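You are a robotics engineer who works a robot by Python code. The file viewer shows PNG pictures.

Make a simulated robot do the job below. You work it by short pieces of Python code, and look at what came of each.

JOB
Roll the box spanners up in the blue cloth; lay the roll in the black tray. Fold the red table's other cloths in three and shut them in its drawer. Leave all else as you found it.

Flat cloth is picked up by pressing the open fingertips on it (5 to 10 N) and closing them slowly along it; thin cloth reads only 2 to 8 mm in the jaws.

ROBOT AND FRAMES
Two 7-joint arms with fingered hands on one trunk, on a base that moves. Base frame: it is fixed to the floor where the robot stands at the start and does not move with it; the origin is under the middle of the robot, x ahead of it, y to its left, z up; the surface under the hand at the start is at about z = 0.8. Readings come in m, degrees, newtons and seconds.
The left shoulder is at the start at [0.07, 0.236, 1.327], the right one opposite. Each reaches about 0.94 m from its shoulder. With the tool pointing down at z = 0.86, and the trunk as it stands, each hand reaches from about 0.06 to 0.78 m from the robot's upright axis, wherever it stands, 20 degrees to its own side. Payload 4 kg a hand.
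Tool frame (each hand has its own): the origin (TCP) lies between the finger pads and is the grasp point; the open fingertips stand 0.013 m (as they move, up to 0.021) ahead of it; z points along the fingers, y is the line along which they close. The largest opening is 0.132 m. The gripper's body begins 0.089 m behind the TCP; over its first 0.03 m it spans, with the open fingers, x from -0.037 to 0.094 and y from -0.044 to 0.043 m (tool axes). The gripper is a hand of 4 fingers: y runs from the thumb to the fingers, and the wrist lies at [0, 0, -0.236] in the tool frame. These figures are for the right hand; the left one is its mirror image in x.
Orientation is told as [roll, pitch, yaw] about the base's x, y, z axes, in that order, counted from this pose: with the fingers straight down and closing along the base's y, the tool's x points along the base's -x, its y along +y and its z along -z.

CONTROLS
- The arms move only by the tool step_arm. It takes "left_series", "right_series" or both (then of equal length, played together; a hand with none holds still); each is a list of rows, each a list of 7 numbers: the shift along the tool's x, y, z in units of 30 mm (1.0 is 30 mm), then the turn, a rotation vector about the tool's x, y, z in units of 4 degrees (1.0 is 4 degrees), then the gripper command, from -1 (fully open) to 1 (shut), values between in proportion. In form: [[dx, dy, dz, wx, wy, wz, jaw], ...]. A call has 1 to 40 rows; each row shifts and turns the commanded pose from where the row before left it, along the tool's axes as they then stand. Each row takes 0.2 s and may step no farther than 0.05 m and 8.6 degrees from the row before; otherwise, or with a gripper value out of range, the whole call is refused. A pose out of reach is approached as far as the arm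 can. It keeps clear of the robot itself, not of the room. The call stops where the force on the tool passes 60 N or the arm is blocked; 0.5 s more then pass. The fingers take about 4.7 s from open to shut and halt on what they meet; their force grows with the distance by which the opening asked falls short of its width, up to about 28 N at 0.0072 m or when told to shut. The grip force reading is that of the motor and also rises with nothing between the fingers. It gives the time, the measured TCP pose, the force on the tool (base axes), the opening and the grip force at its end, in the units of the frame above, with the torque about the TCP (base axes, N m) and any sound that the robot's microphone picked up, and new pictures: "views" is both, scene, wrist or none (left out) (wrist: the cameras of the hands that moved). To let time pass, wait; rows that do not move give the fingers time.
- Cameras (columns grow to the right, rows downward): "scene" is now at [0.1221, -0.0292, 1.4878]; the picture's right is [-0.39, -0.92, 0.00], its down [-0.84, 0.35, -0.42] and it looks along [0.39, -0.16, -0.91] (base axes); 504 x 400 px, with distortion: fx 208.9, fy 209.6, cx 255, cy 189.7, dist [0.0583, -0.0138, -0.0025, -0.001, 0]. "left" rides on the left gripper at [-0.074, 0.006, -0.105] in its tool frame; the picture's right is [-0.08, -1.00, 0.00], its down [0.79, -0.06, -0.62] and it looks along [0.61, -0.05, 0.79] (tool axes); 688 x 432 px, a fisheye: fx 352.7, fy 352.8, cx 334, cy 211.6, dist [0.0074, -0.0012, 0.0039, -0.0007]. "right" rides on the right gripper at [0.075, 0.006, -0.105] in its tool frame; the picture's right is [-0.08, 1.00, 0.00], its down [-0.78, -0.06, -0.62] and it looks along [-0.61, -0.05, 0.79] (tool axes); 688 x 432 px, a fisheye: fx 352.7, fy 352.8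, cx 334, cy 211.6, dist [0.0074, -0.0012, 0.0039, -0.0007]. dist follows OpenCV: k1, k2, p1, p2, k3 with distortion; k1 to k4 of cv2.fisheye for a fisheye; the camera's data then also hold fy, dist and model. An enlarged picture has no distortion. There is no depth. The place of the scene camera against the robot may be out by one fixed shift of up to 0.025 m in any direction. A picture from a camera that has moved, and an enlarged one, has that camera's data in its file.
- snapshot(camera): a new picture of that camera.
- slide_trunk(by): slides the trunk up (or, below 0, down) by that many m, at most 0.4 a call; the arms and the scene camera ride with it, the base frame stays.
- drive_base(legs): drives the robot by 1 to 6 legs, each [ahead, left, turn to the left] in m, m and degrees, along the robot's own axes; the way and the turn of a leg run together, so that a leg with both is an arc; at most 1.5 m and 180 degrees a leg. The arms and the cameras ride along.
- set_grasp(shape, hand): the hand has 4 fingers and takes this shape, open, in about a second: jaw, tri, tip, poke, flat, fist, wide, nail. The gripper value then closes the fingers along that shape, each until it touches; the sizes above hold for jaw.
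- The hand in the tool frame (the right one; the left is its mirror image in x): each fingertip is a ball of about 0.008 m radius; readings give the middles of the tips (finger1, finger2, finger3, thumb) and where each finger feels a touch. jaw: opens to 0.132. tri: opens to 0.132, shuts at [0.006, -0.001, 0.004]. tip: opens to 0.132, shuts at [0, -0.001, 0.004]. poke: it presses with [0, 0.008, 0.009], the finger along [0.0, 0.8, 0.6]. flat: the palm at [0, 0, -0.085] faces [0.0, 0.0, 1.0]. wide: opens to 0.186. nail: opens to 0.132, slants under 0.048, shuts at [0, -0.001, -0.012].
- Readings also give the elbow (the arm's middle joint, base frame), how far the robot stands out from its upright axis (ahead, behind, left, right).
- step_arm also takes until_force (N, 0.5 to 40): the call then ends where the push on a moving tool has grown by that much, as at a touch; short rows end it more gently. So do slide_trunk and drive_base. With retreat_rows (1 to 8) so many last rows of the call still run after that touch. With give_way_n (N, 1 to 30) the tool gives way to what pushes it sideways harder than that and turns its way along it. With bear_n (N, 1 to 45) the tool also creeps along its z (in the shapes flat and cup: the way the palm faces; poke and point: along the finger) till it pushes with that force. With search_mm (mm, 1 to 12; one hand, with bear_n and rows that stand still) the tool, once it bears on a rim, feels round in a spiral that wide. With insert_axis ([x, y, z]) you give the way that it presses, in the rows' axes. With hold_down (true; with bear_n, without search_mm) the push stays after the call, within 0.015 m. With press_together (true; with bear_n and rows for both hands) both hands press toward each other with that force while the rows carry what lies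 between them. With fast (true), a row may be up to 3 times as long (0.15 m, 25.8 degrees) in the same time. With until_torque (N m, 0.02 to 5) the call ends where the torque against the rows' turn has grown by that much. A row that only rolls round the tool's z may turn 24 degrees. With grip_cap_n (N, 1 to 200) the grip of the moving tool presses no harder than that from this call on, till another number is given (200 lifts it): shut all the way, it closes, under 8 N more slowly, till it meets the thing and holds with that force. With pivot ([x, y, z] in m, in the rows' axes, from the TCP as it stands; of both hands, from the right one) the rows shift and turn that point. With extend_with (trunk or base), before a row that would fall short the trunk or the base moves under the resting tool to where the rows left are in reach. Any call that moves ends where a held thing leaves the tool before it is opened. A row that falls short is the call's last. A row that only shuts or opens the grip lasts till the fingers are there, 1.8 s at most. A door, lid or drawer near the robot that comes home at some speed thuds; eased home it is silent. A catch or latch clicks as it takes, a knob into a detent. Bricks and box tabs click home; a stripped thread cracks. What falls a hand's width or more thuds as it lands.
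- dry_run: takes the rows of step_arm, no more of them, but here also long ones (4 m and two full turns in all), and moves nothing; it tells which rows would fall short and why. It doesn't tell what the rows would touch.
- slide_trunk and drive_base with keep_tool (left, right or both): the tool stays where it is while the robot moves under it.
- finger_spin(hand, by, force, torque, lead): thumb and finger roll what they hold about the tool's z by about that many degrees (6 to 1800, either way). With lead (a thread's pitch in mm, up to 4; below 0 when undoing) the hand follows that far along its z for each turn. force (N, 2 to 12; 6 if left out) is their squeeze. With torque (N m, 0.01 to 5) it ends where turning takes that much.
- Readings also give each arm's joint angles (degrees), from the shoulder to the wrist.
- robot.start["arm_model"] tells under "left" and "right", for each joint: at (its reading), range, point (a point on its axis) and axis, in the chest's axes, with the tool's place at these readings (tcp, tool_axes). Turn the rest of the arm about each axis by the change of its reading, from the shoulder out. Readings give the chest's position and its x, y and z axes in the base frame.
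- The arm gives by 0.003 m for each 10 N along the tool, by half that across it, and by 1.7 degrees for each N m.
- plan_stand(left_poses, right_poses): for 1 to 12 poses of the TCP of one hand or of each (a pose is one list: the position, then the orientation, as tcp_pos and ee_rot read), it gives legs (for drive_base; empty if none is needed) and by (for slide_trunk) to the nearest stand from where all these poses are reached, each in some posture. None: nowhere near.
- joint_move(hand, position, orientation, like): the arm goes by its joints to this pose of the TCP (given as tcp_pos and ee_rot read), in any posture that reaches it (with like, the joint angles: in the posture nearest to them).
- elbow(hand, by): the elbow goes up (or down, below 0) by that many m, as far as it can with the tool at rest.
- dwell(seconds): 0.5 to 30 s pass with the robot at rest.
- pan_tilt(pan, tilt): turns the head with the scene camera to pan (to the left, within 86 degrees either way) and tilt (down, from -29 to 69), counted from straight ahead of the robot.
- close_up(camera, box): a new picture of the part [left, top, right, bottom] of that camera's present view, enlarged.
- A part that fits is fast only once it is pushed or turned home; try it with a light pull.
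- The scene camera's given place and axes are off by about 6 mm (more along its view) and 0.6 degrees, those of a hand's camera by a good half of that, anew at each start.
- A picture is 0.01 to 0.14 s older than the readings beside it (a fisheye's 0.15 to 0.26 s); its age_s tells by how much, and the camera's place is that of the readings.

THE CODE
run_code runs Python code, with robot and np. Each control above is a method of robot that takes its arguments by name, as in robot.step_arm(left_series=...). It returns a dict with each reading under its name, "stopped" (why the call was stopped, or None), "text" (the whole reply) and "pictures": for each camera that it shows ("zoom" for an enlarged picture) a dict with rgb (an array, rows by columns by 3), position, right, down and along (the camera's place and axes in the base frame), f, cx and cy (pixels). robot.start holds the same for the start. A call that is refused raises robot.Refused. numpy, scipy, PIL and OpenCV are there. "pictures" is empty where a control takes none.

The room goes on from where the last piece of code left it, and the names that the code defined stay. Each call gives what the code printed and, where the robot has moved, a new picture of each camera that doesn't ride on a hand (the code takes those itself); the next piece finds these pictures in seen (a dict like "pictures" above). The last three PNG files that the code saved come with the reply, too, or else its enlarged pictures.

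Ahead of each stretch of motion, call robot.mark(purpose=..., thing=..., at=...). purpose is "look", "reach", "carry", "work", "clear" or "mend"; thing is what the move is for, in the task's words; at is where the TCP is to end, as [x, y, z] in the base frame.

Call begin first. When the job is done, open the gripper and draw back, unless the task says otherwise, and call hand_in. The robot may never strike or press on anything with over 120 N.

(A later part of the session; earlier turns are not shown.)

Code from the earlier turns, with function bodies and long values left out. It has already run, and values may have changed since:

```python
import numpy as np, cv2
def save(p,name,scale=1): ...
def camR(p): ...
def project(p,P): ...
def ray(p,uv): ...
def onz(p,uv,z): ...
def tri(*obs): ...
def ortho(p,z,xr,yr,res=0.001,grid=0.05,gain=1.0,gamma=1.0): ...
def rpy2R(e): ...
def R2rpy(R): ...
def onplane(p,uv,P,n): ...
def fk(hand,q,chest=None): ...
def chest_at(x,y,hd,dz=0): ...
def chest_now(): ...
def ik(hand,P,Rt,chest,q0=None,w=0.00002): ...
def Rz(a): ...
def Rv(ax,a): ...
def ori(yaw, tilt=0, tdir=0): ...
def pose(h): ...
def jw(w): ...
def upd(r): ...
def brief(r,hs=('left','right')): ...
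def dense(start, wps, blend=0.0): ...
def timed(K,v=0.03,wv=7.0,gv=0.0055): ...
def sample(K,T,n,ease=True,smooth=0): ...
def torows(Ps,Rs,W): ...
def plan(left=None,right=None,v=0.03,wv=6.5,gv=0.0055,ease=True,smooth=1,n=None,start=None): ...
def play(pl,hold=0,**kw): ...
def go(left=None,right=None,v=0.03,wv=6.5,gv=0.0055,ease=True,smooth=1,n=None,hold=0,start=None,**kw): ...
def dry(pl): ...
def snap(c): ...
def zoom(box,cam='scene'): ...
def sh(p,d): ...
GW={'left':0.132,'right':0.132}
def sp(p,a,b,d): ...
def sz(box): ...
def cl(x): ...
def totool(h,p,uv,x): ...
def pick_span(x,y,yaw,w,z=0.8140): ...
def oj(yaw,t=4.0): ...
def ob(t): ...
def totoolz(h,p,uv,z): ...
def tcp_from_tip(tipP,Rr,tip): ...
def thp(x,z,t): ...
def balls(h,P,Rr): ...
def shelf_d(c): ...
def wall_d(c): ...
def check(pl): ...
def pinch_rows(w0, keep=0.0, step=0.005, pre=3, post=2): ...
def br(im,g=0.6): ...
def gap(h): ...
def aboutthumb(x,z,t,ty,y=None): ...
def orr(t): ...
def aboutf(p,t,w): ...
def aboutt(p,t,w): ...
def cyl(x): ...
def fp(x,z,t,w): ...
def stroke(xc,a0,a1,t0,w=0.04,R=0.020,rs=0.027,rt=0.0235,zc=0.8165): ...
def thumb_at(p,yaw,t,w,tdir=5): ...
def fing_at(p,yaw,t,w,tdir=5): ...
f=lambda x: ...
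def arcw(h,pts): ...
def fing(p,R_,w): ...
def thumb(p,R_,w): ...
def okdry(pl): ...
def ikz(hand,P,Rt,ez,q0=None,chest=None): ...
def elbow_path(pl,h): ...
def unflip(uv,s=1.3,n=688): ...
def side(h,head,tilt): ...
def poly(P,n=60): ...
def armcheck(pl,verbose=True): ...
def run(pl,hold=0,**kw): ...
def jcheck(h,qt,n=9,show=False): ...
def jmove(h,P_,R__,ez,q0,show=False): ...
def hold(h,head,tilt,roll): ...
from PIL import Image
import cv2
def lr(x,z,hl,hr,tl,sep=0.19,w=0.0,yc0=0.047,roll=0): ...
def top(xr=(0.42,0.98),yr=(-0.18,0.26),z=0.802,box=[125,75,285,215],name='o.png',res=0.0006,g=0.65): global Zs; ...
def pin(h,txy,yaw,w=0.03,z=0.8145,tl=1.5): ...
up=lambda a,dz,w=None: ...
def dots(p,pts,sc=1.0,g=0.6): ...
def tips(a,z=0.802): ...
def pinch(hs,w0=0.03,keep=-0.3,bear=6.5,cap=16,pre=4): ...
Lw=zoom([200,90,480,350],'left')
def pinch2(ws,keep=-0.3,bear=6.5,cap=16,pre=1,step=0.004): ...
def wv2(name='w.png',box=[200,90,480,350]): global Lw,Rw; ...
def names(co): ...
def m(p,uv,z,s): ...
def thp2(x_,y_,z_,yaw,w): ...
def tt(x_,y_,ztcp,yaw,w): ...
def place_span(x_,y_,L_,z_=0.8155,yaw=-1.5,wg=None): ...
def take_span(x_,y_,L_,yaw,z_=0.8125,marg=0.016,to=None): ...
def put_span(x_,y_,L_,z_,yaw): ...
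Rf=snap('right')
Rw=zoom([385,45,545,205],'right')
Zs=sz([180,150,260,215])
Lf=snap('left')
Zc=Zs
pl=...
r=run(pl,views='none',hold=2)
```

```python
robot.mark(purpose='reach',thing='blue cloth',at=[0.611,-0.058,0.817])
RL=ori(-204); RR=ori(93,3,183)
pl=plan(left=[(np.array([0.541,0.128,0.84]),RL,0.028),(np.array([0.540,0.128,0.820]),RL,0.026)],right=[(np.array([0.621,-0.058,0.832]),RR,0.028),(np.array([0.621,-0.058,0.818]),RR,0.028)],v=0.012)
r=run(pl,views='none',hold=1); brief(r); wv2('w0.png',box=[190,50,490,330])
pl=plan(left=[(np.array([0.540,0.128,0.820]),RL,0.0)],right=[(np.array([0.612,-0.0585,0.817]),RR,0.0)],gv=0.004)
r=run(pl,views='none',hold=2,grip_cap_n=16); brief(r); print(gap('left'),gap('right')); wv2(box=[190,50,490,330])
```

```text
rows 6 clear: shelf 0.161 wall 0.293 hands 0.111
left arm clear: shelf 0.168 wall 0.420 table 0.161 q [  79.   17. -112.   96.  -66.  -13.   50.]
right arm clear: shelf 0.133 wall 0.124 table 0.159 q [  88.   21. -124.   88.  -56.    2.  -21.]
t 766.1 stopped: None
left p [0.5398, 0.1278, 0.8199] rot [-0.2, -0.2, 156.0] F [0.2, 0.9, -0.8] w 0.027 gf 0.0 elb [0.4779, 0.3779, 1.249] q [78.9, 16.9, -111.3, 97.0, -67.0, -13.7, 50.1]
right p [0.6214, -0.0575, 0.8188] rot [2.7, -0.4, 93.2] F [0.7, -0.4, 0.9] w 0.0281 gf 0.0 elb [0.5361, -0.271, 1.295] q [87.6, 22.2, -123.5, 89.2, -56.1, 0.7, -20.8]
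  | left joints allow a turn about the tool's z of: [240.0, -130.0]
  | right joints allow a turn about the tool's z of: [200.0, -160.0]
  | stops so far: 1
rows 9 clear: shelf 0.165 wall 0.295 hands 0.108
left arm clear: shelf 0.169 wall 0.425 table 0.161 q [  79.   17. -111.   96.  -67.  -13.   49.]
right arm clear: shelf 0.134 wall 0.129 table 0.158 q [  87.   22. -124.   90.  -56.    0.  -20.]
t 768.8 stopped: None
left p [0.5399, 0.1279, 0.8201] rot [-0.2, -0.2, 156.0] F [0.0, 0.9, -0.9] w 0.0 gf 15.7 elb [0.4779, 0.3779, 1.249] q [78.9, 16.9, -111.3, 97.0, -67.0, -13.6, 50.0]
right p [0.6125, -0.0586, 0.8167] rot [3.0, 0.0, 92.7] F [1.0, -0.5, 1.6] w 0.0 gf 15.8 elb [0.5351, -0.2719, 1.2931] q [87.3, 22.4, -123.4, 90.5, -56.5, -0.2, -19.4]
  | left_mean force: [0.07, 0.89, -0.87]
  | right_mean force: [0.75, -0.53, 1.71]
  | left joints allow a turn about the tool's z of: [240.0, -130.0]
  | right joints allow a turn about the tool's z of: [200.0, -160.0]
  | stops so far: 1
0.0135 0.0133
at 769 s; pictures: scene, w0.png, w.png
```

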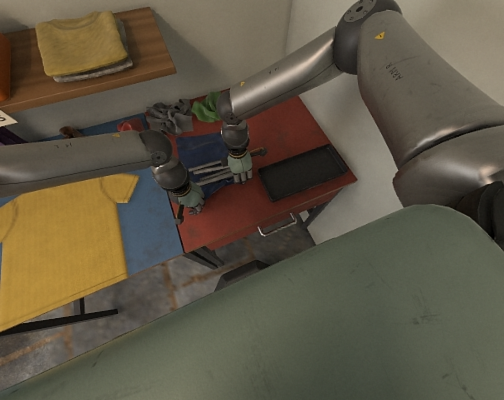

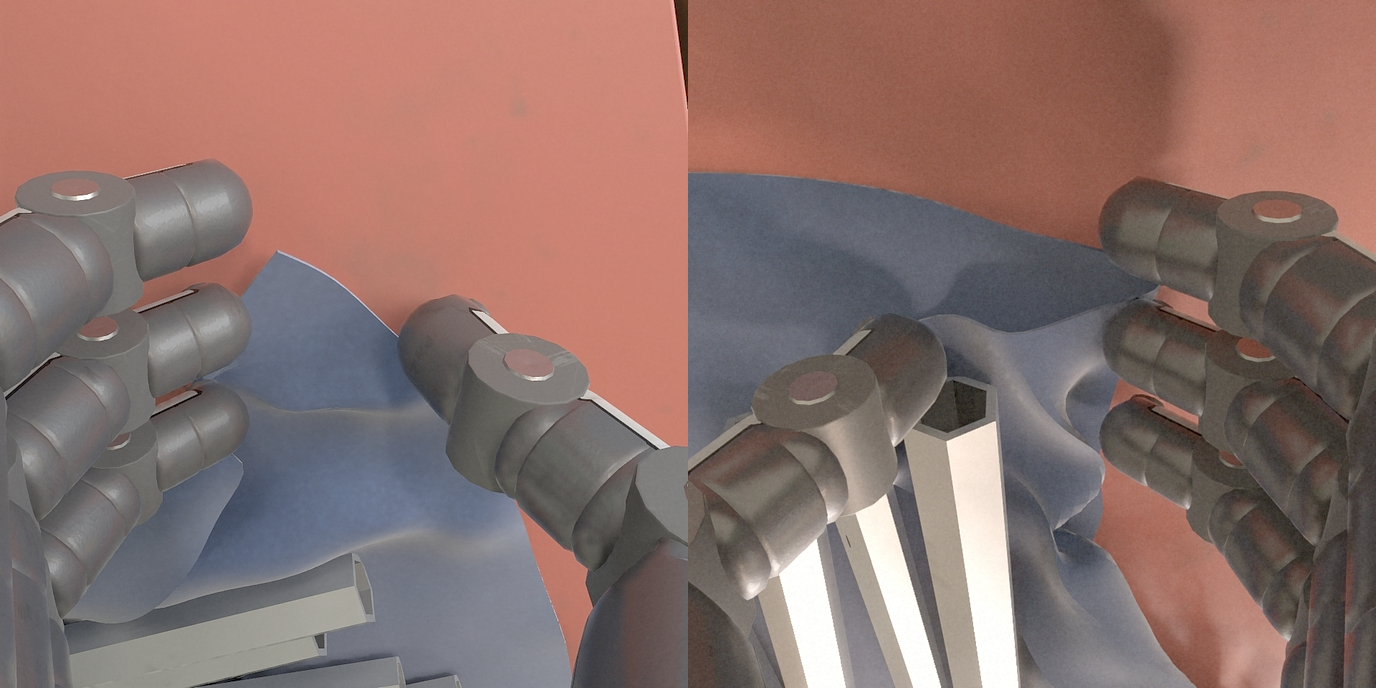

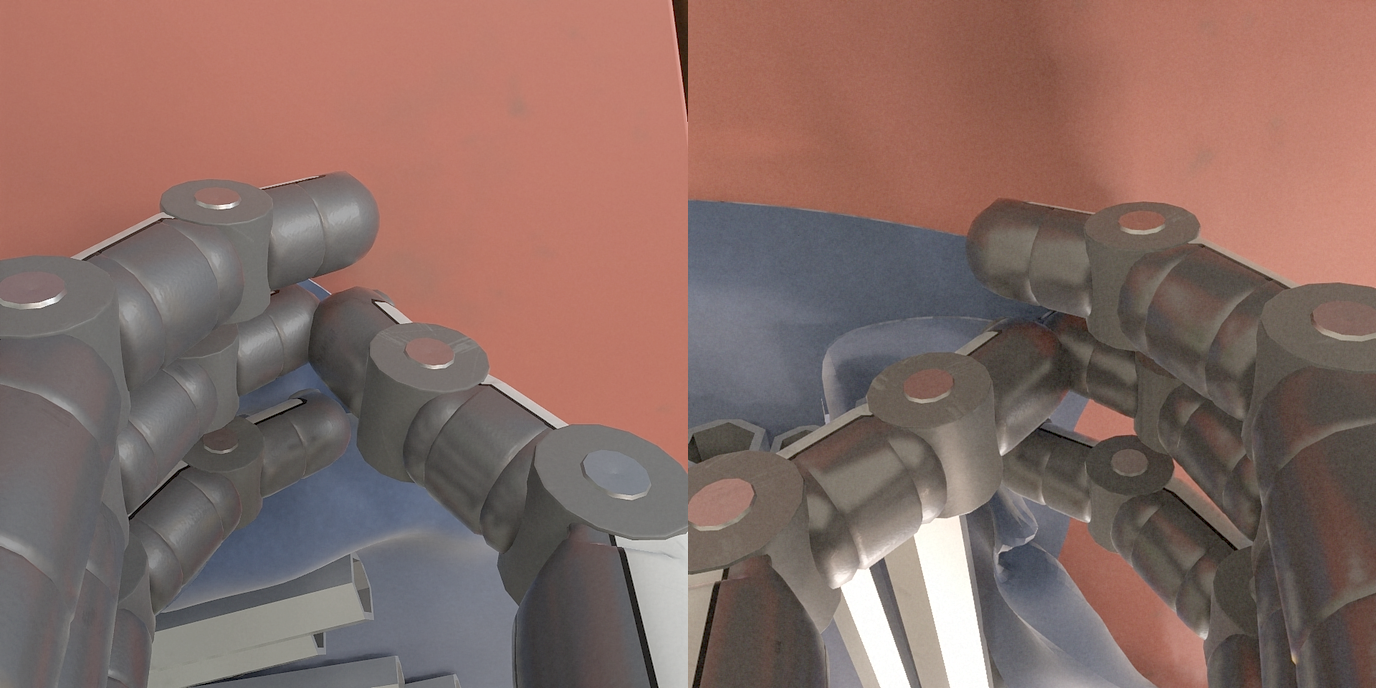

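```python
pl=plan(left=[(np.array([0.538,0.134,0.838]),RL,0.0)],right=[(np.array([0.610,-0.07,0.835]),RR,0.0)],v=0.008)
r=run(pl,views='none',hold=2); brief(r); print(gap('left'),gap('right')); wv2(box=[190,50,490,330])
```

```text
rows 5 clear: shelf 0.172 wall 0.284 hands 0.108
left arm clear: shelf 0.169 wall 0.425 table 0.161 q [  81.   19. -110.   99.  -68.  -13.   51.]
right arm clear: shelf 0.139 wall 0.114 table 0.158 q [  89.   25. -123.   93.  -58.    0.  -20.]
t 772.5 stopped: stopped in row 7 (right hand): the held thing left the tool; the commanded pose is now the measured one
left p [0.5382, 0.1347, 0.8376] rot [0.2, 0.3, 155.9] F [0.2, 0.9, -1.1] w 0.0 gf 2.9 elb [0.476, 0.3902, 1.262] q [80.9, 19.1, -110.9, 100.5, -67.5, -13.0, 51.1]
right p [0.6098, -0.0699, 0.8347] rot [3.1, 0.1, 93.1] F [0.7, -0.3, 0.9] w 0.0 gf 16.0 elb [0.533, -0.285, 1.3089] q [90.1, 24.5, -124.1, 94.0, -57.0, 0.4, -19.1]
  | left_mean force: [0.27, 0.86, -1.06]
  | right_mean force: [0.69, -0.24, 0.95]
  | left joints allow a turn about the tool's z of: [240.0, -120.0]
  | right joints allow a turn about the tool's z of: [200.0, -160.0]
  | stops so far: 1
  | stopped in row 7 (right hand): the held thing left the tool; the commanded pose is now the measured one
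0.0134 0.0124
at 772 s; pictures: scene, w.png
```

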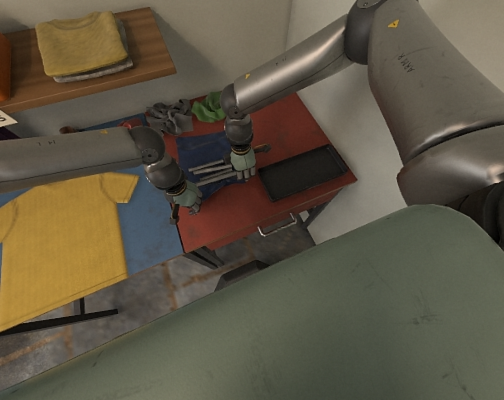

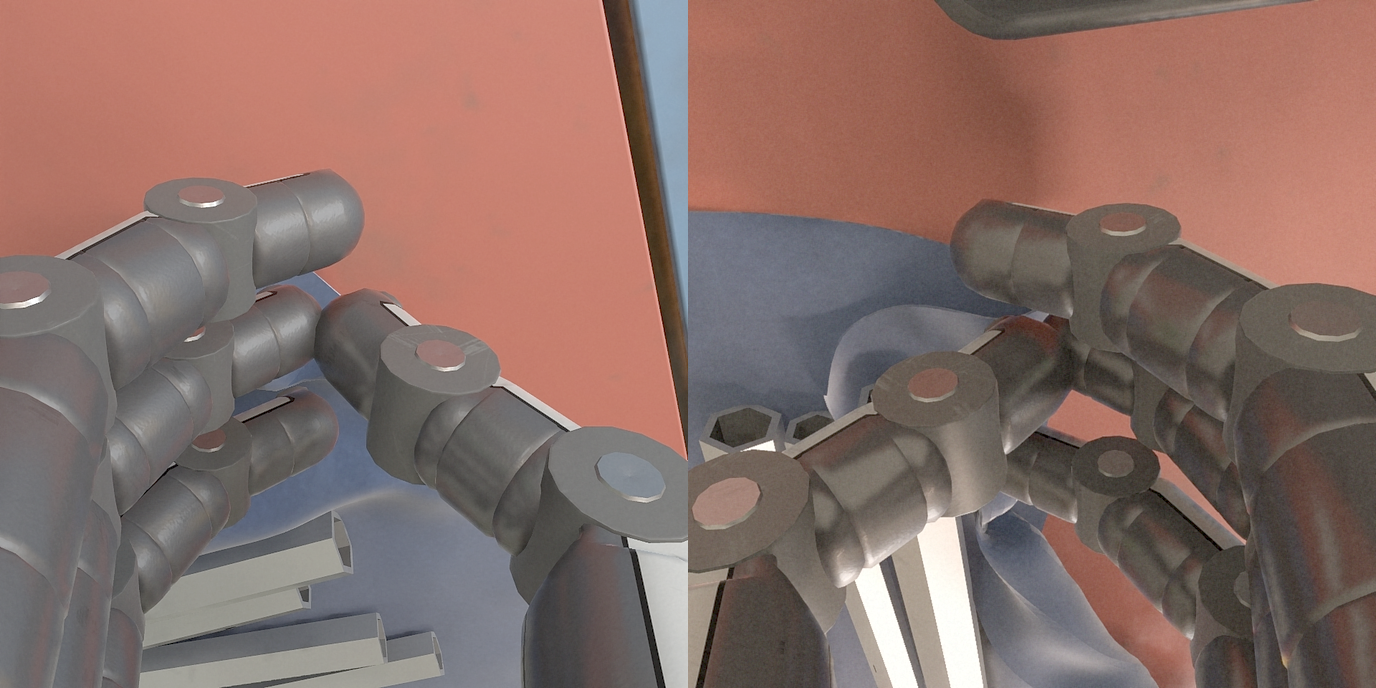

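```python
robot.mark(purpose='mend',thing='blue cloth',at=[0.615,-0.065,0.85])
RL=ori(-190)
pl=plan(left=[(np.array([0.545,0.135,0.855]),RL,0.036)],right=[(np.array([0.618,-0.068,0.852]),RR,0.036)],v=0.012)
r=run(pl,views='none',hold=2); brief(r); wv2(box=[190,50,490,330])
Zc=sz([170,140,265,220]); Image.fromarray(br(Zc['rgb'])).resize((1260,990),Image.LANCZOS).save('s.png')
```

```text
rows 9 clear: shelf 0.166 wall 0.285 hands 0.123
left arm clear: shelf 0.169 wall 0.422 table 0.179 q [  81.   19. -108.  100.  -71.  -12.   65.]
right arm clear: shelf 0.145 wall 0.116 table 0.176 q [  92.   24. -123.   93.  -58.    2.  -19.]
t 775.0 stopped: None
left p [0.5453, 0.1353, 0.8555] rot [0.1, 0.2, 170.1] F [0.2, 0.7, -1.2] w 0.0356 gf 0.1 elb [0.4761, 0.394, 1.2652] q [81.1, 19.7, -107.5, 100.8, -71.0, -12.4, 65.1]
right p [0.6179, -0.0676, 0.8523] rot [3.1, 0.1, 93.2] F [0.7, -0.2, 0.9] w 0.0349 gf 0.1 elb [0.5339, -0.2849, 1.32] q [91.8, 24.6, -123.1, 94.0, -58.6, 2.1, -19.1]
  | left_mean force: [0.19, 0.85, -1.12]
  | right_mean force: [0.68, -0.31, 0.85]
  | left joints allow a turn about the tool's z of: [250.0, -110.0]
  | right joints allow a turn about the tool's z of: [200.0, -160.0]
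  | stops so far: 1
at 775 s; pictures: scene, w.png, s.png
```

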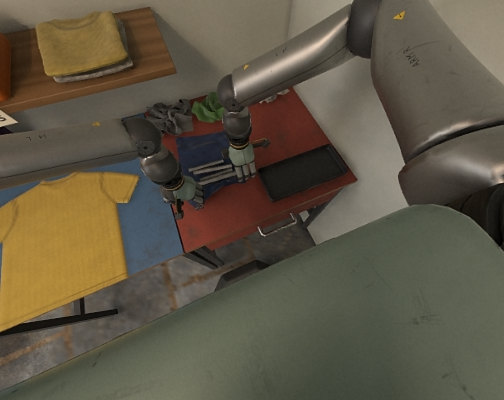

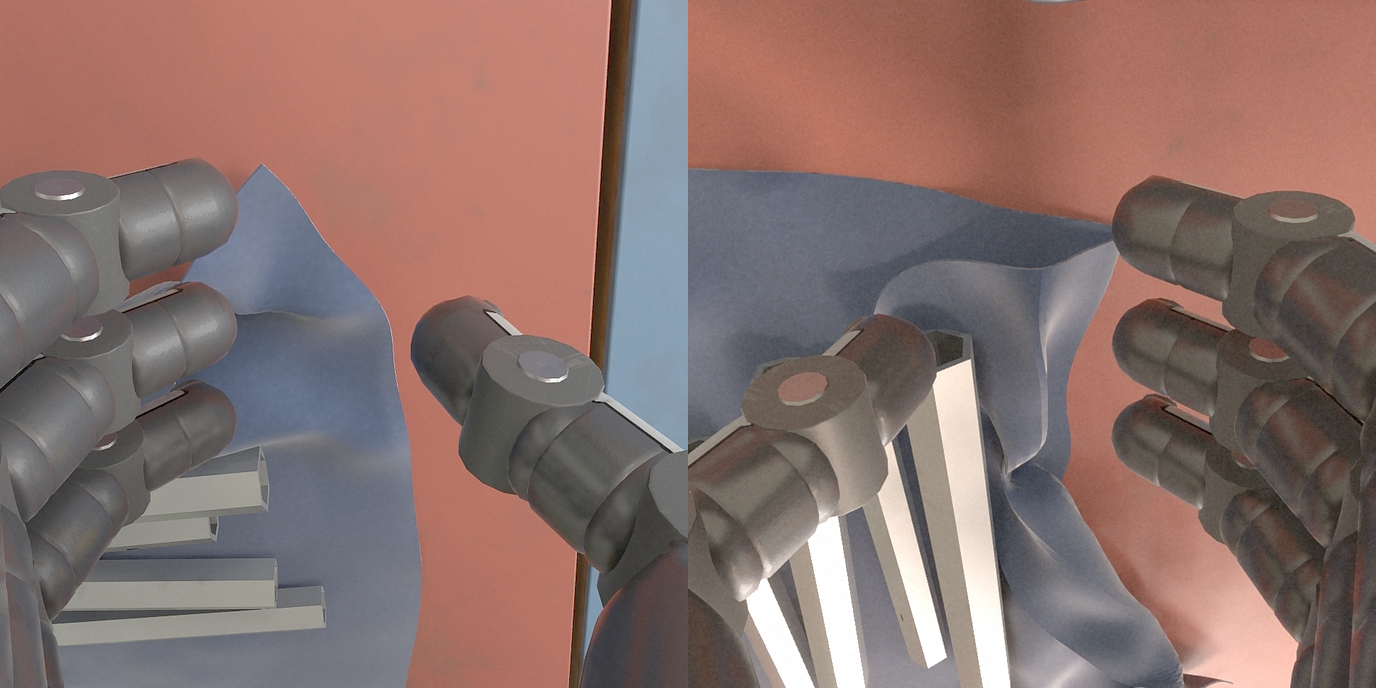

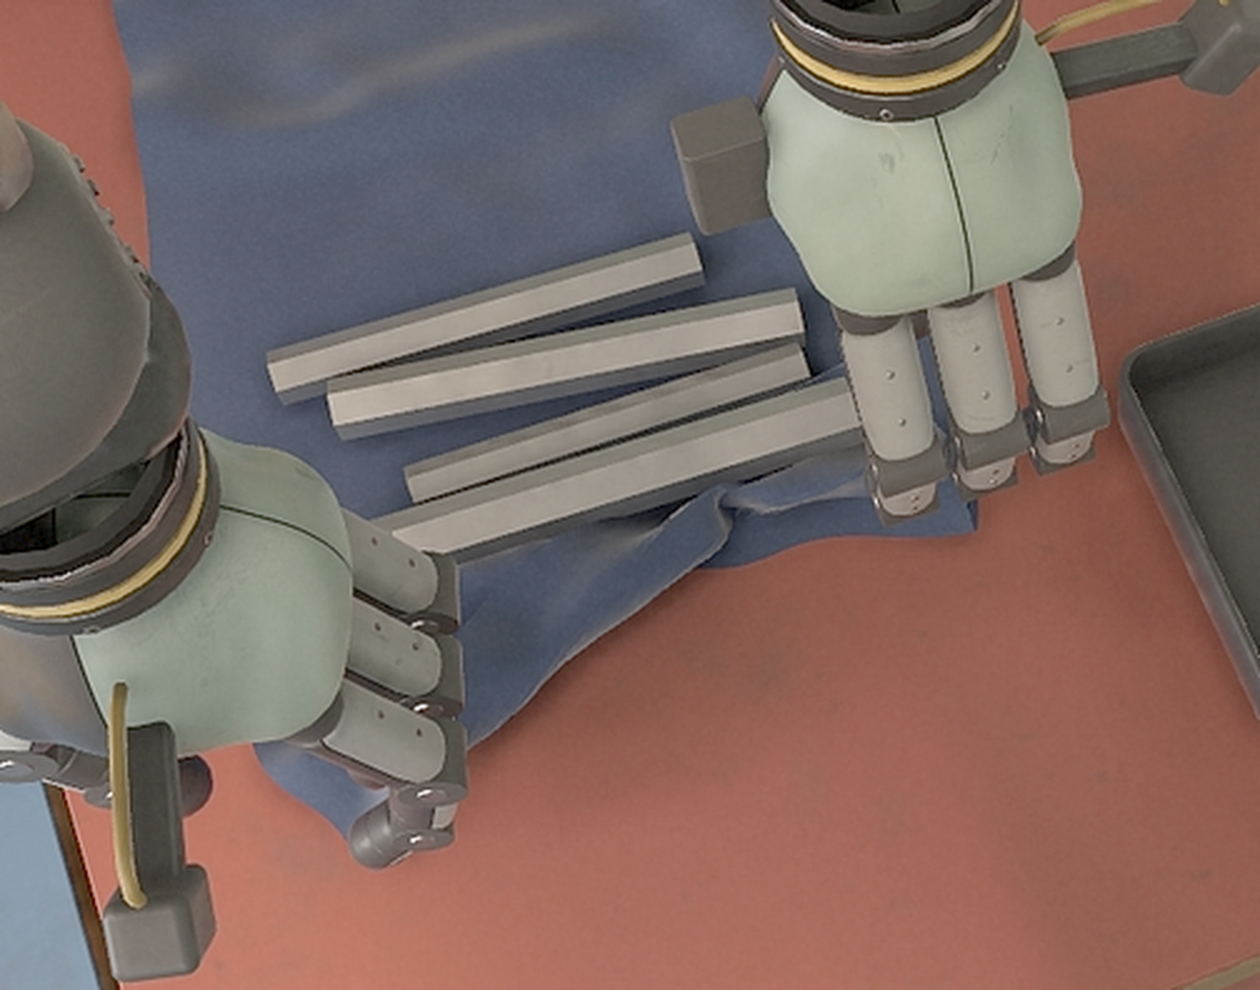

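```python
print('L',[f(onz(Lw,uv,0.80)) for uv in ((262,165),(335,255),(385,310),(400,400),(190,270))],'crease',[f(onz(Lw,uv,0.806)) for uv in ((250,313),(365,325))])
print('R edge',[f(onz(Rw,uv,0.811)) for uv in ((187,310),(205,280),(260,260),(345,268),(425,240))],'ridge',[f(onz(Rw,uv,0.817)) for uv in ((352,290),(357,440))])
print('19 end',[f(onz(Rw,uv,0.821)) for uv in ((247,370),(283,362))])
Z=zoom([230,130,400,290],'right'); Image.fromarray(br(Z['rgb'],0.55)).resize((1032,1032),Image.LANCZOS).save('z.png')
```

```text
L [[0.5268, 0.1207, 0.8], [0.551, 0.1353, 0.8], [0.5681, 0.1469, 0.8], [0.5989, 0.1498, 0.8], [0.5516, 0.0983, 0.8]] crease [[0.562, 0.1125, 0.806], [0.5685, 0.1414, 0.806]]
R edge [[0.6497, -0.0575, 0.811], [0.6444, -0.0652, 0.811], [0.6314, -0.0696, 0.811], [0.612, -0.0666, 0.811], [0.5938, -0.0726, 0.811]] ridge [[0.6109, -0.0641, 0.817], [0.6097, -0.019, 0.817]]
19 end [[0.6362, -0.0463, 0.821], [0.6275, -0.048, 0.821]]
at 775 s; pictures: z.png
```

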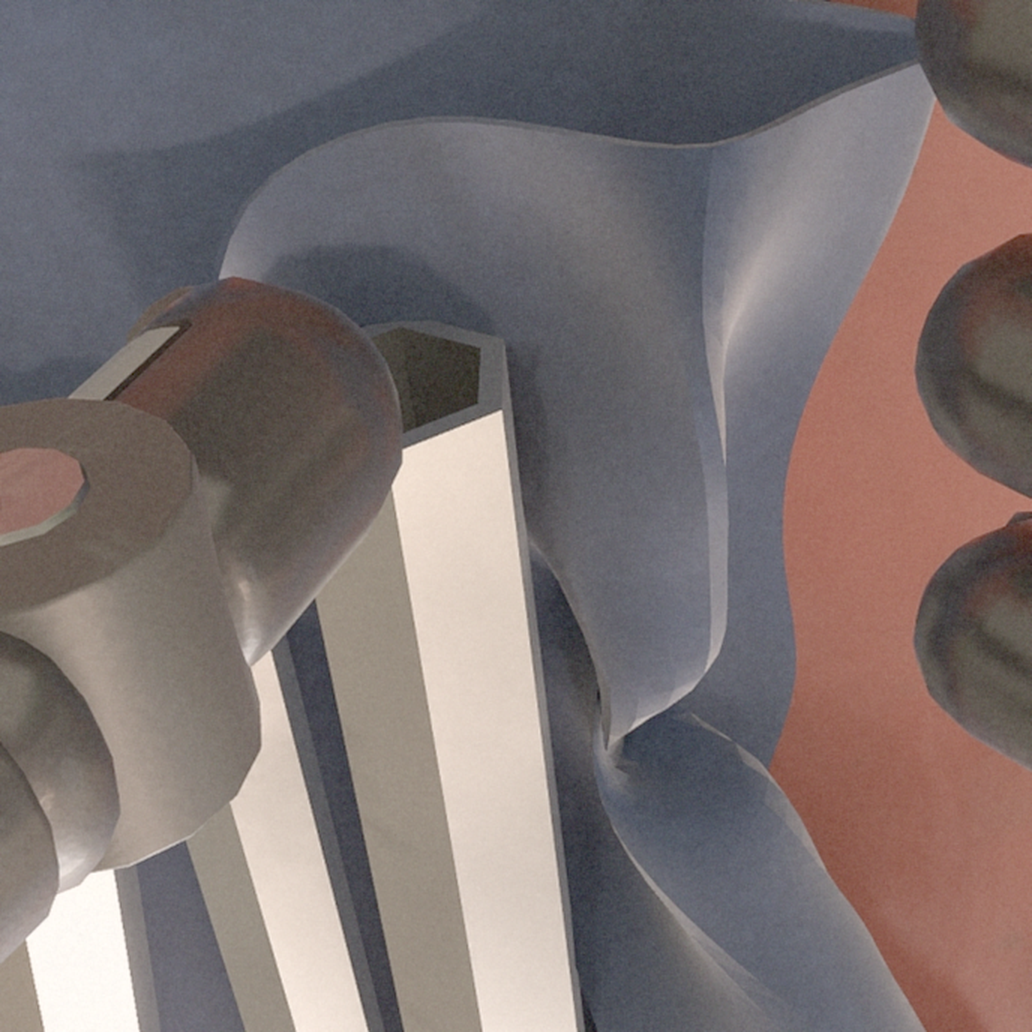

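```python
robot.mark(purpose='reach',thing='blue cloth',at=[0.562,0.10,0.82])
Lw0=Lw
RL=ori(-258); pR=pin('right',np.array([0.638,-0.0595])-np.array([0.001,-0.005]),93,w=0.028,z=0.8175,tl=4); print(f(pR[0]))
pl=plan(left=[(np.array([0.562,0.112,0.858]),RL,0.036)],right=[up(pR,0.018)],v=0.015)
r=run(pl,views='none',hold=2); brief(r); wv2(box=[190,50,490,330])
```

```text
[0.6149, -0.0607, 0.8175]
rows 13 clear: shelf 0.163 wall 0.286 hands 0.090
left arm clear: shelf 0.164 wall 0.416 table 0.197 q [  88.   13. -116.   96.  -64.   -5.   -0.]
right arm clear: shelf 0.137 wall 0.116 table 0.176 q [  90.   23. -123.   91.  -58.    3.  -20.]
t 778.0 stopped: None
left p [0.5615, 0.1119, 0.8573] rot [0.1, -0.1, 101.8] F [0.1, 1.0, -1.1] w 0.0356 gf 0.1 elb [0.4921, 0.3541, 1.3011] q [88.2, 12.6, -116.3, 96.8, -63.7, -4.9, 0.1]
right p [0.615, -0.0611, 0.8343] rot [3.7, -0.1, 92.6] F [0.6, -0.3, 0.7] w 0.0292 gf 0.0 elb [0.5352, -0.2759, 1.306] q [89.6, 23.2, -123.2, 91.8, -57.8, 2.0, -19.1]
  | left_mean force: [0.16, 0.88, -1.07]
  | right_mean force: [0.83, -0.25, 0.88]
  | left joints allow a turn about the tool's z of: [190.0, -180.0]
  | right joints allow a turn about the tool's z of: [200.0, -160.0]
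  | stops so far: 1
at 778 s; pictures: scene, w.png
```

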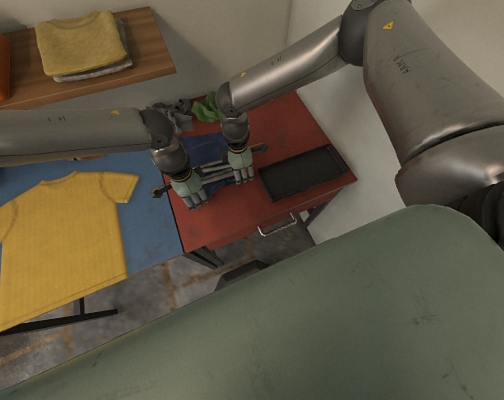

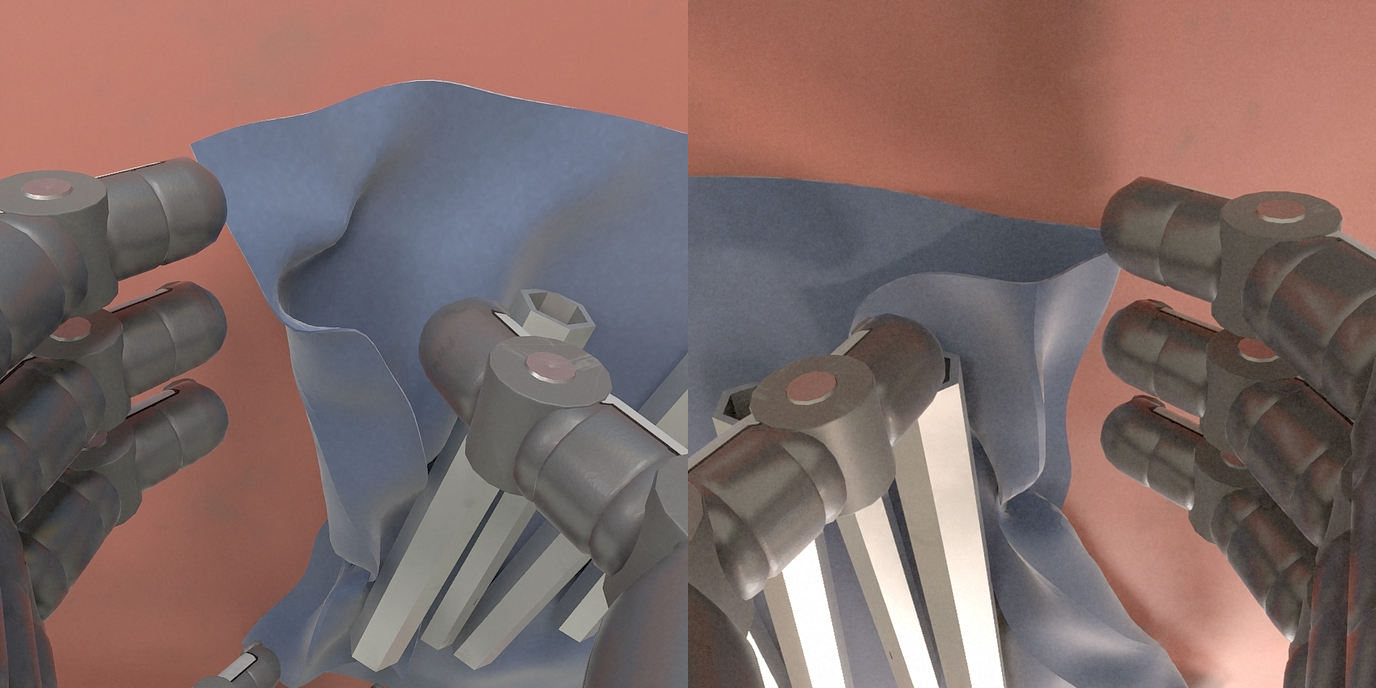

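```python
Z=zoom([330,260,520,400],'right'); im=np.array(Image.fromarray(br(Z['rgb'],0.55)).resize((1032,1032),Image.LANCZOS))
for uv,col in (((192,145),(255,0,0)),((285,322),(255,255,0)),((357,331),(0,255,0)),((415,420),(0,255,255))):
    for z_ in np.arange(0.80,0.8451,0.005):
        P_=onz(Lw,uv,z_)+np.array([0.002,-0.004,0.004]); u,v=np.array(project(Z,P_)).ravel()[:2]; cv2.circle(im,(int(u*1.5),int(v*1.5)),3,col,1)
    print(uv,[f(onz(Lw,uv,z_)) for z_ in (0.80,0.82,0.83,0.84)])
Image.fromarray(im).save('z.png')
```

```text
(192, 145) [[0.5257, 0.1227, 0.8], [0.5276, 0.1301, 0.82], [0.5285, 0.1338, 0.83], [0.5295, 0.1375, 0.84]]
(285, 322) [[0.5576, 0.0826, 0.8], [0.5555, 0.095, 0.82], [0.5545, 0.1011, 0.83], [0.5535, 0.1073, 0.84]]
(357, 331) [[0.5771, 0.0853, 0.8], [0.5727, 0.0973, 0.82], [0.5705, 0.1033, 0.83], [0.5682, 0.1093, 0.84]]
(415, 420) [[0.6034, 0.0601, 0.8], [0.5957, 0.0752, 0.82], [0.5919, 0.0828, 0.83], [0.588, 0.0903, 0.84]]
at 778 s; pictures: z.png
```

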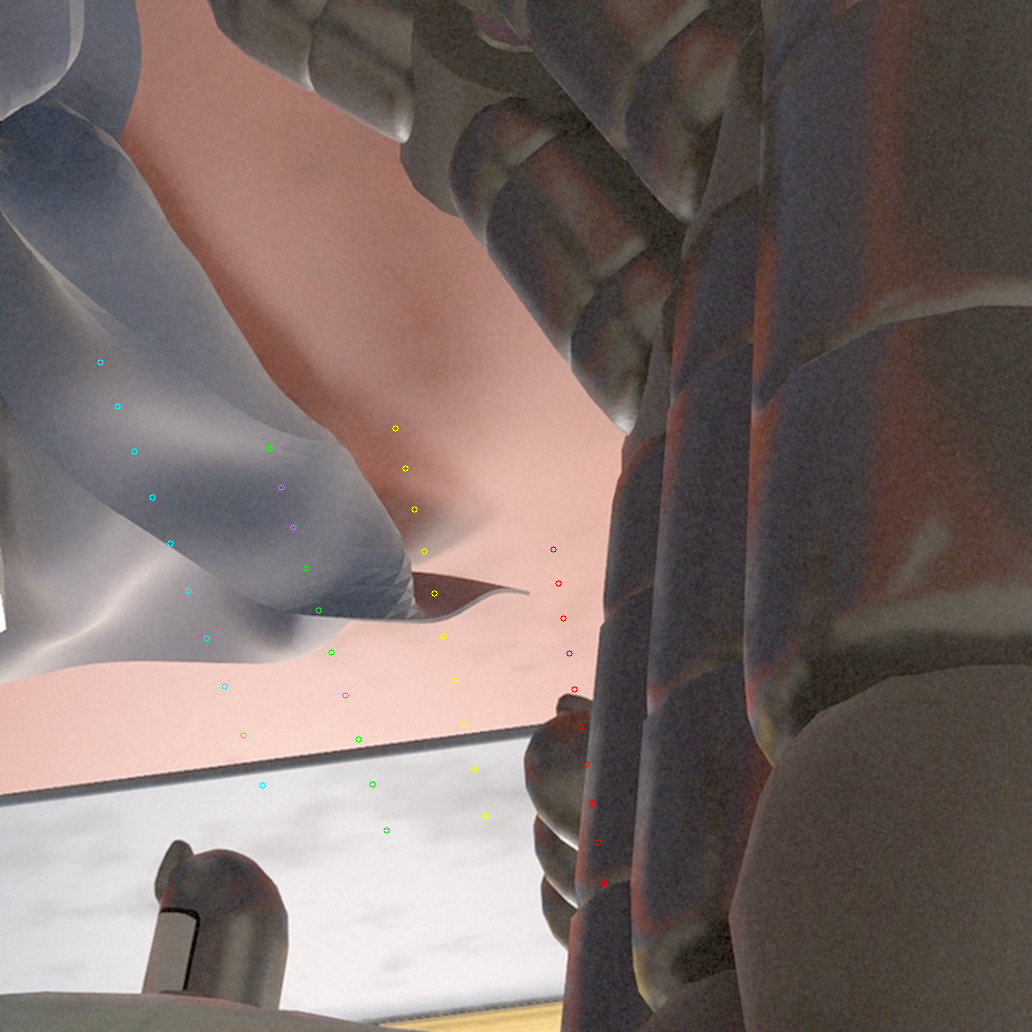

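```python
RL=ori(-236,1.5,-146)
pl=plan(left=[(np.array([0.558,0.097,0.838]),RL,0.034),(np.array([0.558,0.096,0.8135]),RL,0.034)],right=[up(pR,0.008),pR],v=0.012)
r=run(pl,views='none',hold=2); brief(r); wv2(box=[190,50,490,330])
```

```text
rows 8 clear: shelf 0.165 wall 0.293 hands 0.076
left arm clear: shelf 0.155 wall 0.411 table 0.155 q [  81.   10. -115.   89.  -63.   -7.   17.]
right arm clear: shelf 0.135 wall 0.124 table 0.158 q [  88.   22. -124.   89.  -56.    2.  -21.]
t 780.1 stopped: None
left p [0.5582, 0.0951, 0.813] rot [1.6, -0.1, 124.1] F [0.4, 1.0, -1.0] w 0.0353 gf 0.0 elb [0.489, 0.3411, 1.2552] q [80.5, 10.6, -114.2, 89.5, -63.5, -7.7, 17.6]
right p [0.615, -0.0608, 0.8181] rot [4.3, 0.0, 93.2] F [0.7, -0.4, 0.9] w 0.0292 gf 0.0 elb [0.5358, -0.2699, 1.295] q [87.7, 22.1, -123.8, 89.1, -56.8, 2.2, -20.8]
  | left_mean force: [0.49, 0.83, -0.94]
  | right_mean force: [0.77, -0.28, 0.93]
  | left joints allow a turn about the tool's z of: [210.0, -160.0]
  | right joints allow a turn about the tool's z of: [200.0, -160.0]
  | stops so far: 1
at 780 s; pictures: scene, w.png
```

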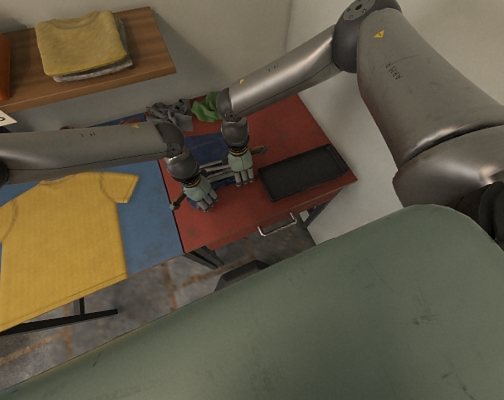

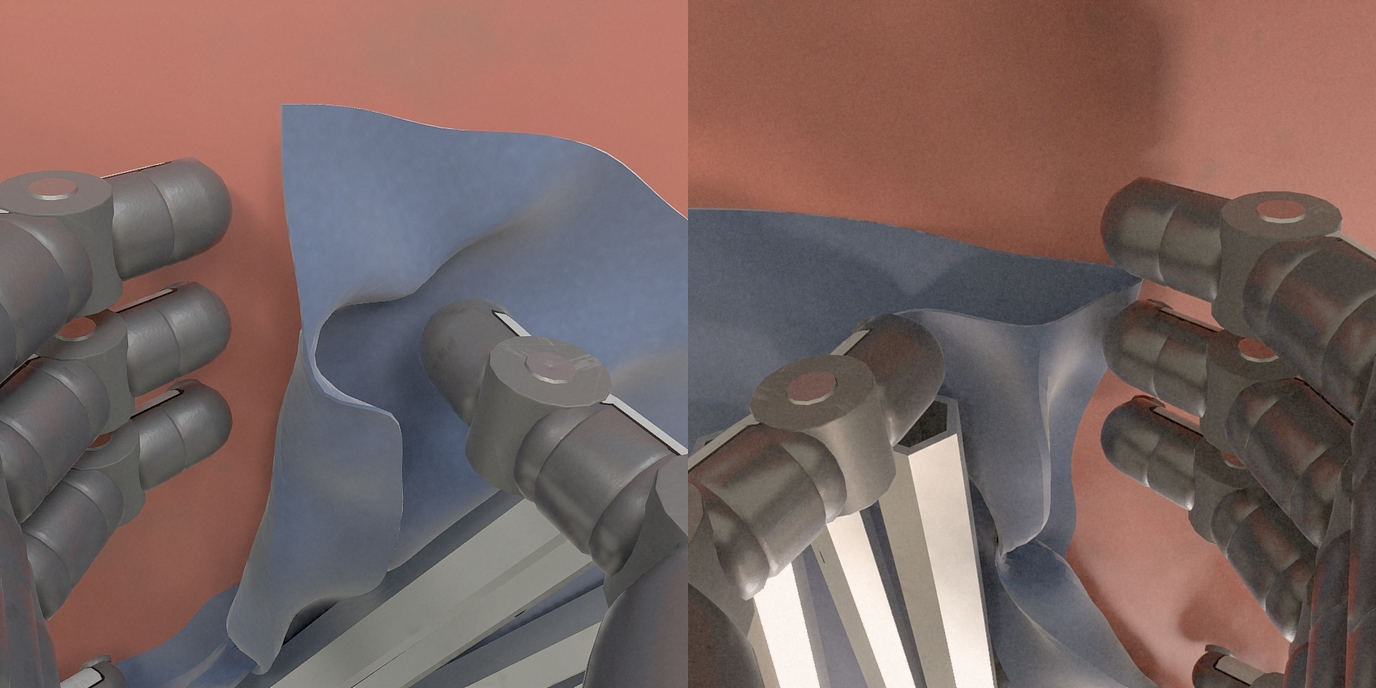

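```python
pB,RB=pose('left')[:2]
pl=plan(left=[(pB+RB[:,1]*0.002+np.array([0,0,0.0005]),RL,0.0)],gv=0.004); r=run(pl,views='none',hold=1,grip_cap_n=16); brief(r,('left',)); print(gap('left'))
r=pinch2({'right':0.029},pre=3,keep=-0.25,bear=5); wv2(box=[190,50,490,330]); print(gap('left'))
```

```text
rows 11 clear: shelf 0.195 wall 0.443 hands 0.075
left arm clear: shelf 0.154 wall 0.410 table 0.154 q [  80.   10. -114.   89.  -63.   -8.   17.]
t 784.0 stopped: None
left p [0.5569, 0.0944, 0.8142] rot [1.6, -0.1, 124.1] F [0.5, 0.8, -1.1] w 0.0047 gf 16.3 elb [0.489, 0.3412, 1.256] q [80.6, 10.6, -114.1, 89.9, -63.6, -7.9, 17.9]
  | left joints allow a turn about the tool's z of: [210.0, -160.0]
  | stops so far: 1
0.0168
t 789.0 stopped: None
right p [0.6111, -0.0608, 0.8137] rot [4.3, 0.0, 93.2] F [1.3, -0.2, 3.6] w 0.004 gf 15.5 elb [0.5349, -0.271, 1.291] q [87.2, 22.2, -123.8, 89.5, -56.6, 1.5, -20.6]
  | right joints allow a turn about the tool's z of: [200.0, -160.0]
  | stops so far: 1
{'right': 0.0165}
0.0159
at 789 s; pictures: scene, w.png
```

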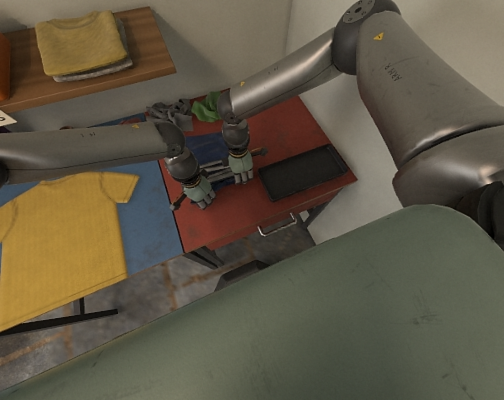

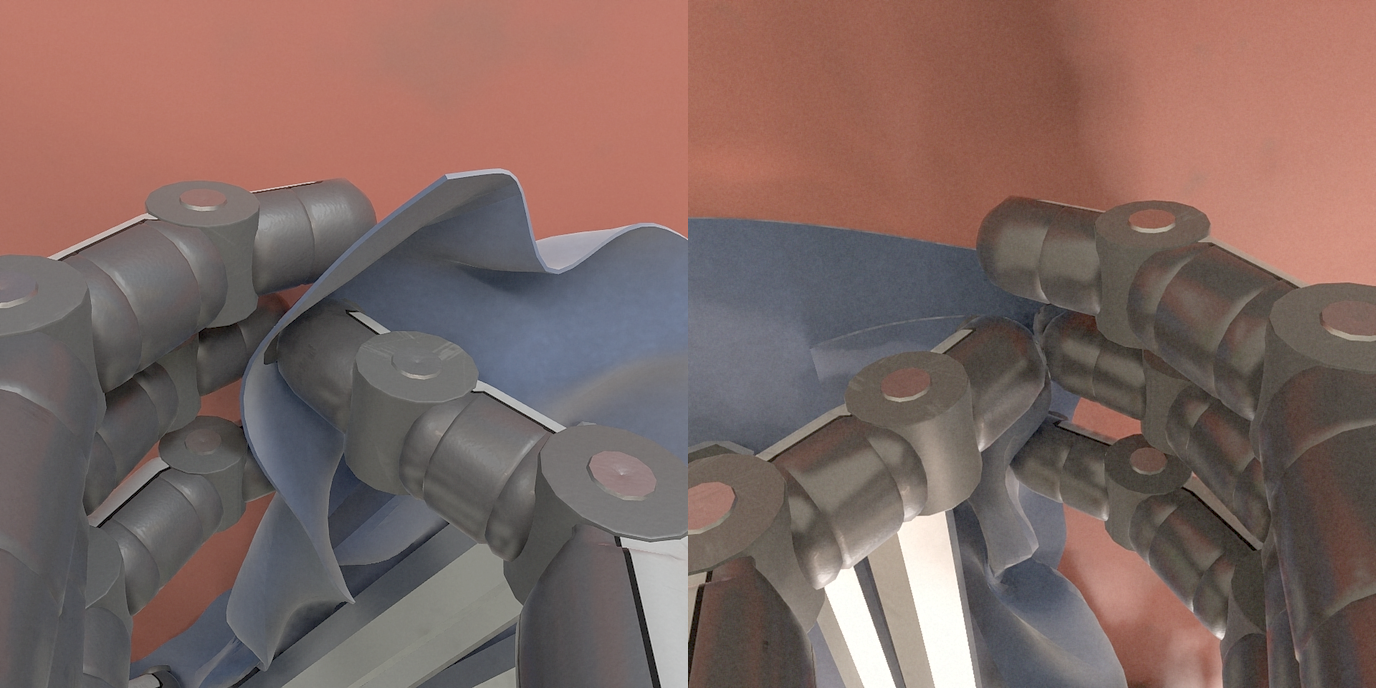

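```python
robot.mark(purpose='work',thing='blue cloth',at=[0.48,0.02,0.826])
pl=plan(left=[(np.array([0.553,0.106,0.822]),ori(-250),0.0),(np.array([0.545,0.110,0.822]),ori(-262),0.0)],right=[(np.array([0.60,-0.066,0.832]),ori(93),0.0),(np.array([0.566,-0.068,0.827]),ori(91),0.0)],v=0.01)
r=run(pl,views='none',hold=1); brief(r); print(gap('left'),gap('right'))
wv2(box=[190,50,490,330]); o=top(xr=(0.44,0.9),yr=(-0.16,0.2),box=[160,110,285,225],res=0.0005)
```

```text
rows 8 clear: shelf 0.170 wall 0.290 hands 0.073
left arm clear: shelf 0.155 wall 0.412 table 0.156 q [  85.   12. -119.   95.  -61.   -8.   -4.]
right arm clear: shelf 0.137 wall 0.101 table 0.155 q [  88.   27. -124.  104.  -57.   -9.  -11.]
t 791.1 stopped: None
left p [0.545, 0.11, 0.8222] rot [-0.2, 0.1, 97.9] F [0.5, 0.6, -1.1] w 0.0 gf 16.0 elb [0.4909, 0.3501, 1.28] q [84.7, 11.8, -119.2, 96.2, -60.2, -8.7, -3.7]
right p [0.5656, -0.0676, 0.8247] rot [0.0, 0.2, 91.2] F [1.5, 0.5, 0.6] w 0.0004 gf 16.0 elb [0.5279, -0.2991, 1.2971] q [87.8, 26.9, -123.4, 103.9, -57.0, -10.0, -11.3]
  | left joints allow a turn about the tool's z of: [180.0, -180.0]
  | right joints allow a turn about the tool's z of: [190.0, -170.0]
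  | stops so far: 1
0.0164 0.0159
at 791 s; pictures: scene, w.png, o.png
```

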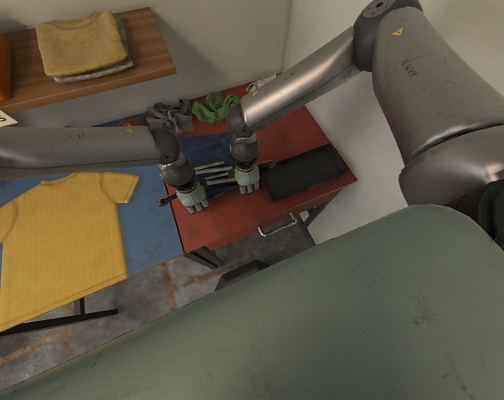

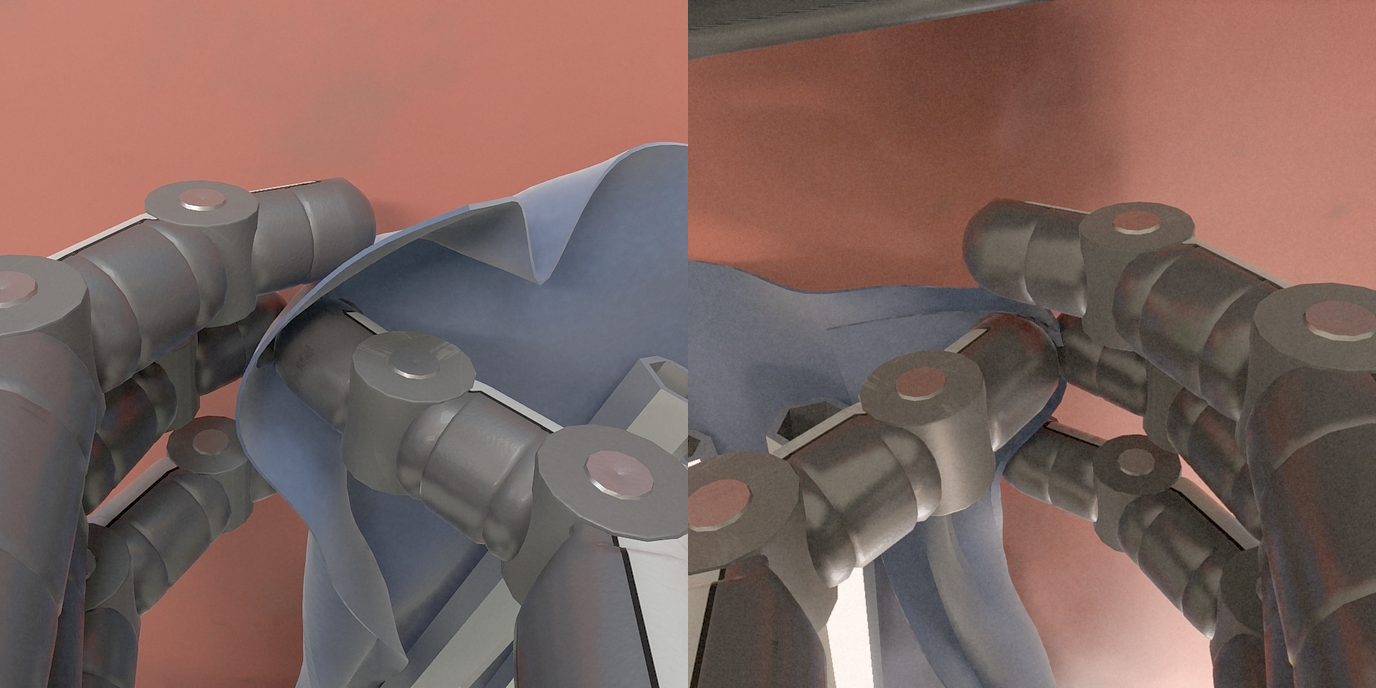

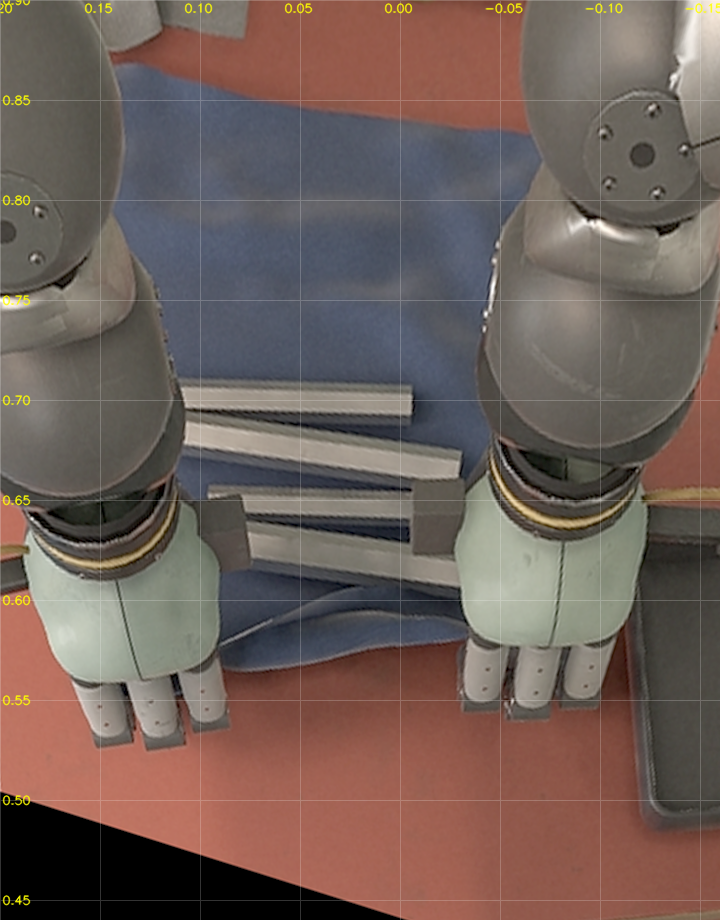

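```python
pl=plan(left=[(np.array([0.452,0.105,0.820]),ori(-265),0.0)],right=[(np.array([0.510,-0.066,0.823]),ori(90),0.0)],v=0.012)
r=run(pl,views='none',hold=2); brief(r); print(gap('left'),gap('right'))
wv2(box=[190,50,490,330]); o=top(xr=(0.42,0.88),yr=(-0.16,0.2),box=[160,110,285,235],res=0.0005)
```

```text
rows 10 clear: shelf 0.211 wall 0.292 hands 0.084
left arm clear: shelf 0.173 wall 0.430 table 0.161 q [  83.   12. -121.  111.  -62.  -18.    6.]
right arm clear: shelf 0.188 wall 0.096 table 0.164 q [  86.   28. -124.  113.  -58.  -16.   -4.]
t 793.5 stopped: None
left p [0.4515, 0.1051, 0.8205] rot [0.1, 0.1, 95.1] F [1.7, 0.0, -1.1] w 0.0 gf 15.6 elb [0.489, 0.3521, 1.2679] q [83.1, 12.0, -120.7, 111.5, -61.8, -17.8, 6.7]
right p [0.5102, -0.0659, 0.8237] rot [-0.1, -0.4, 89.7] F [0.8, -0.1, 1.1] w 0.0 gf 15.7 elb [0.5259, -0.3052, 1.2909] q [86.9, 28.0, -124.4, 113.5, -57.0, -16.4, -3.0]
  | left_mean force: [1.48, 0.04, -1.13]
  | right_mean force: [0.66, 0.09, 1.12]
  | left joints allow a turn about the tool's z of: [190.0, -170.0]
  | right joints allow a turn about the tool's z of: [180.0, -170.0]
  | stops so far: 1
0.0164 0.0159
at 794 s; pictures: scene, w.png, o.png
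```

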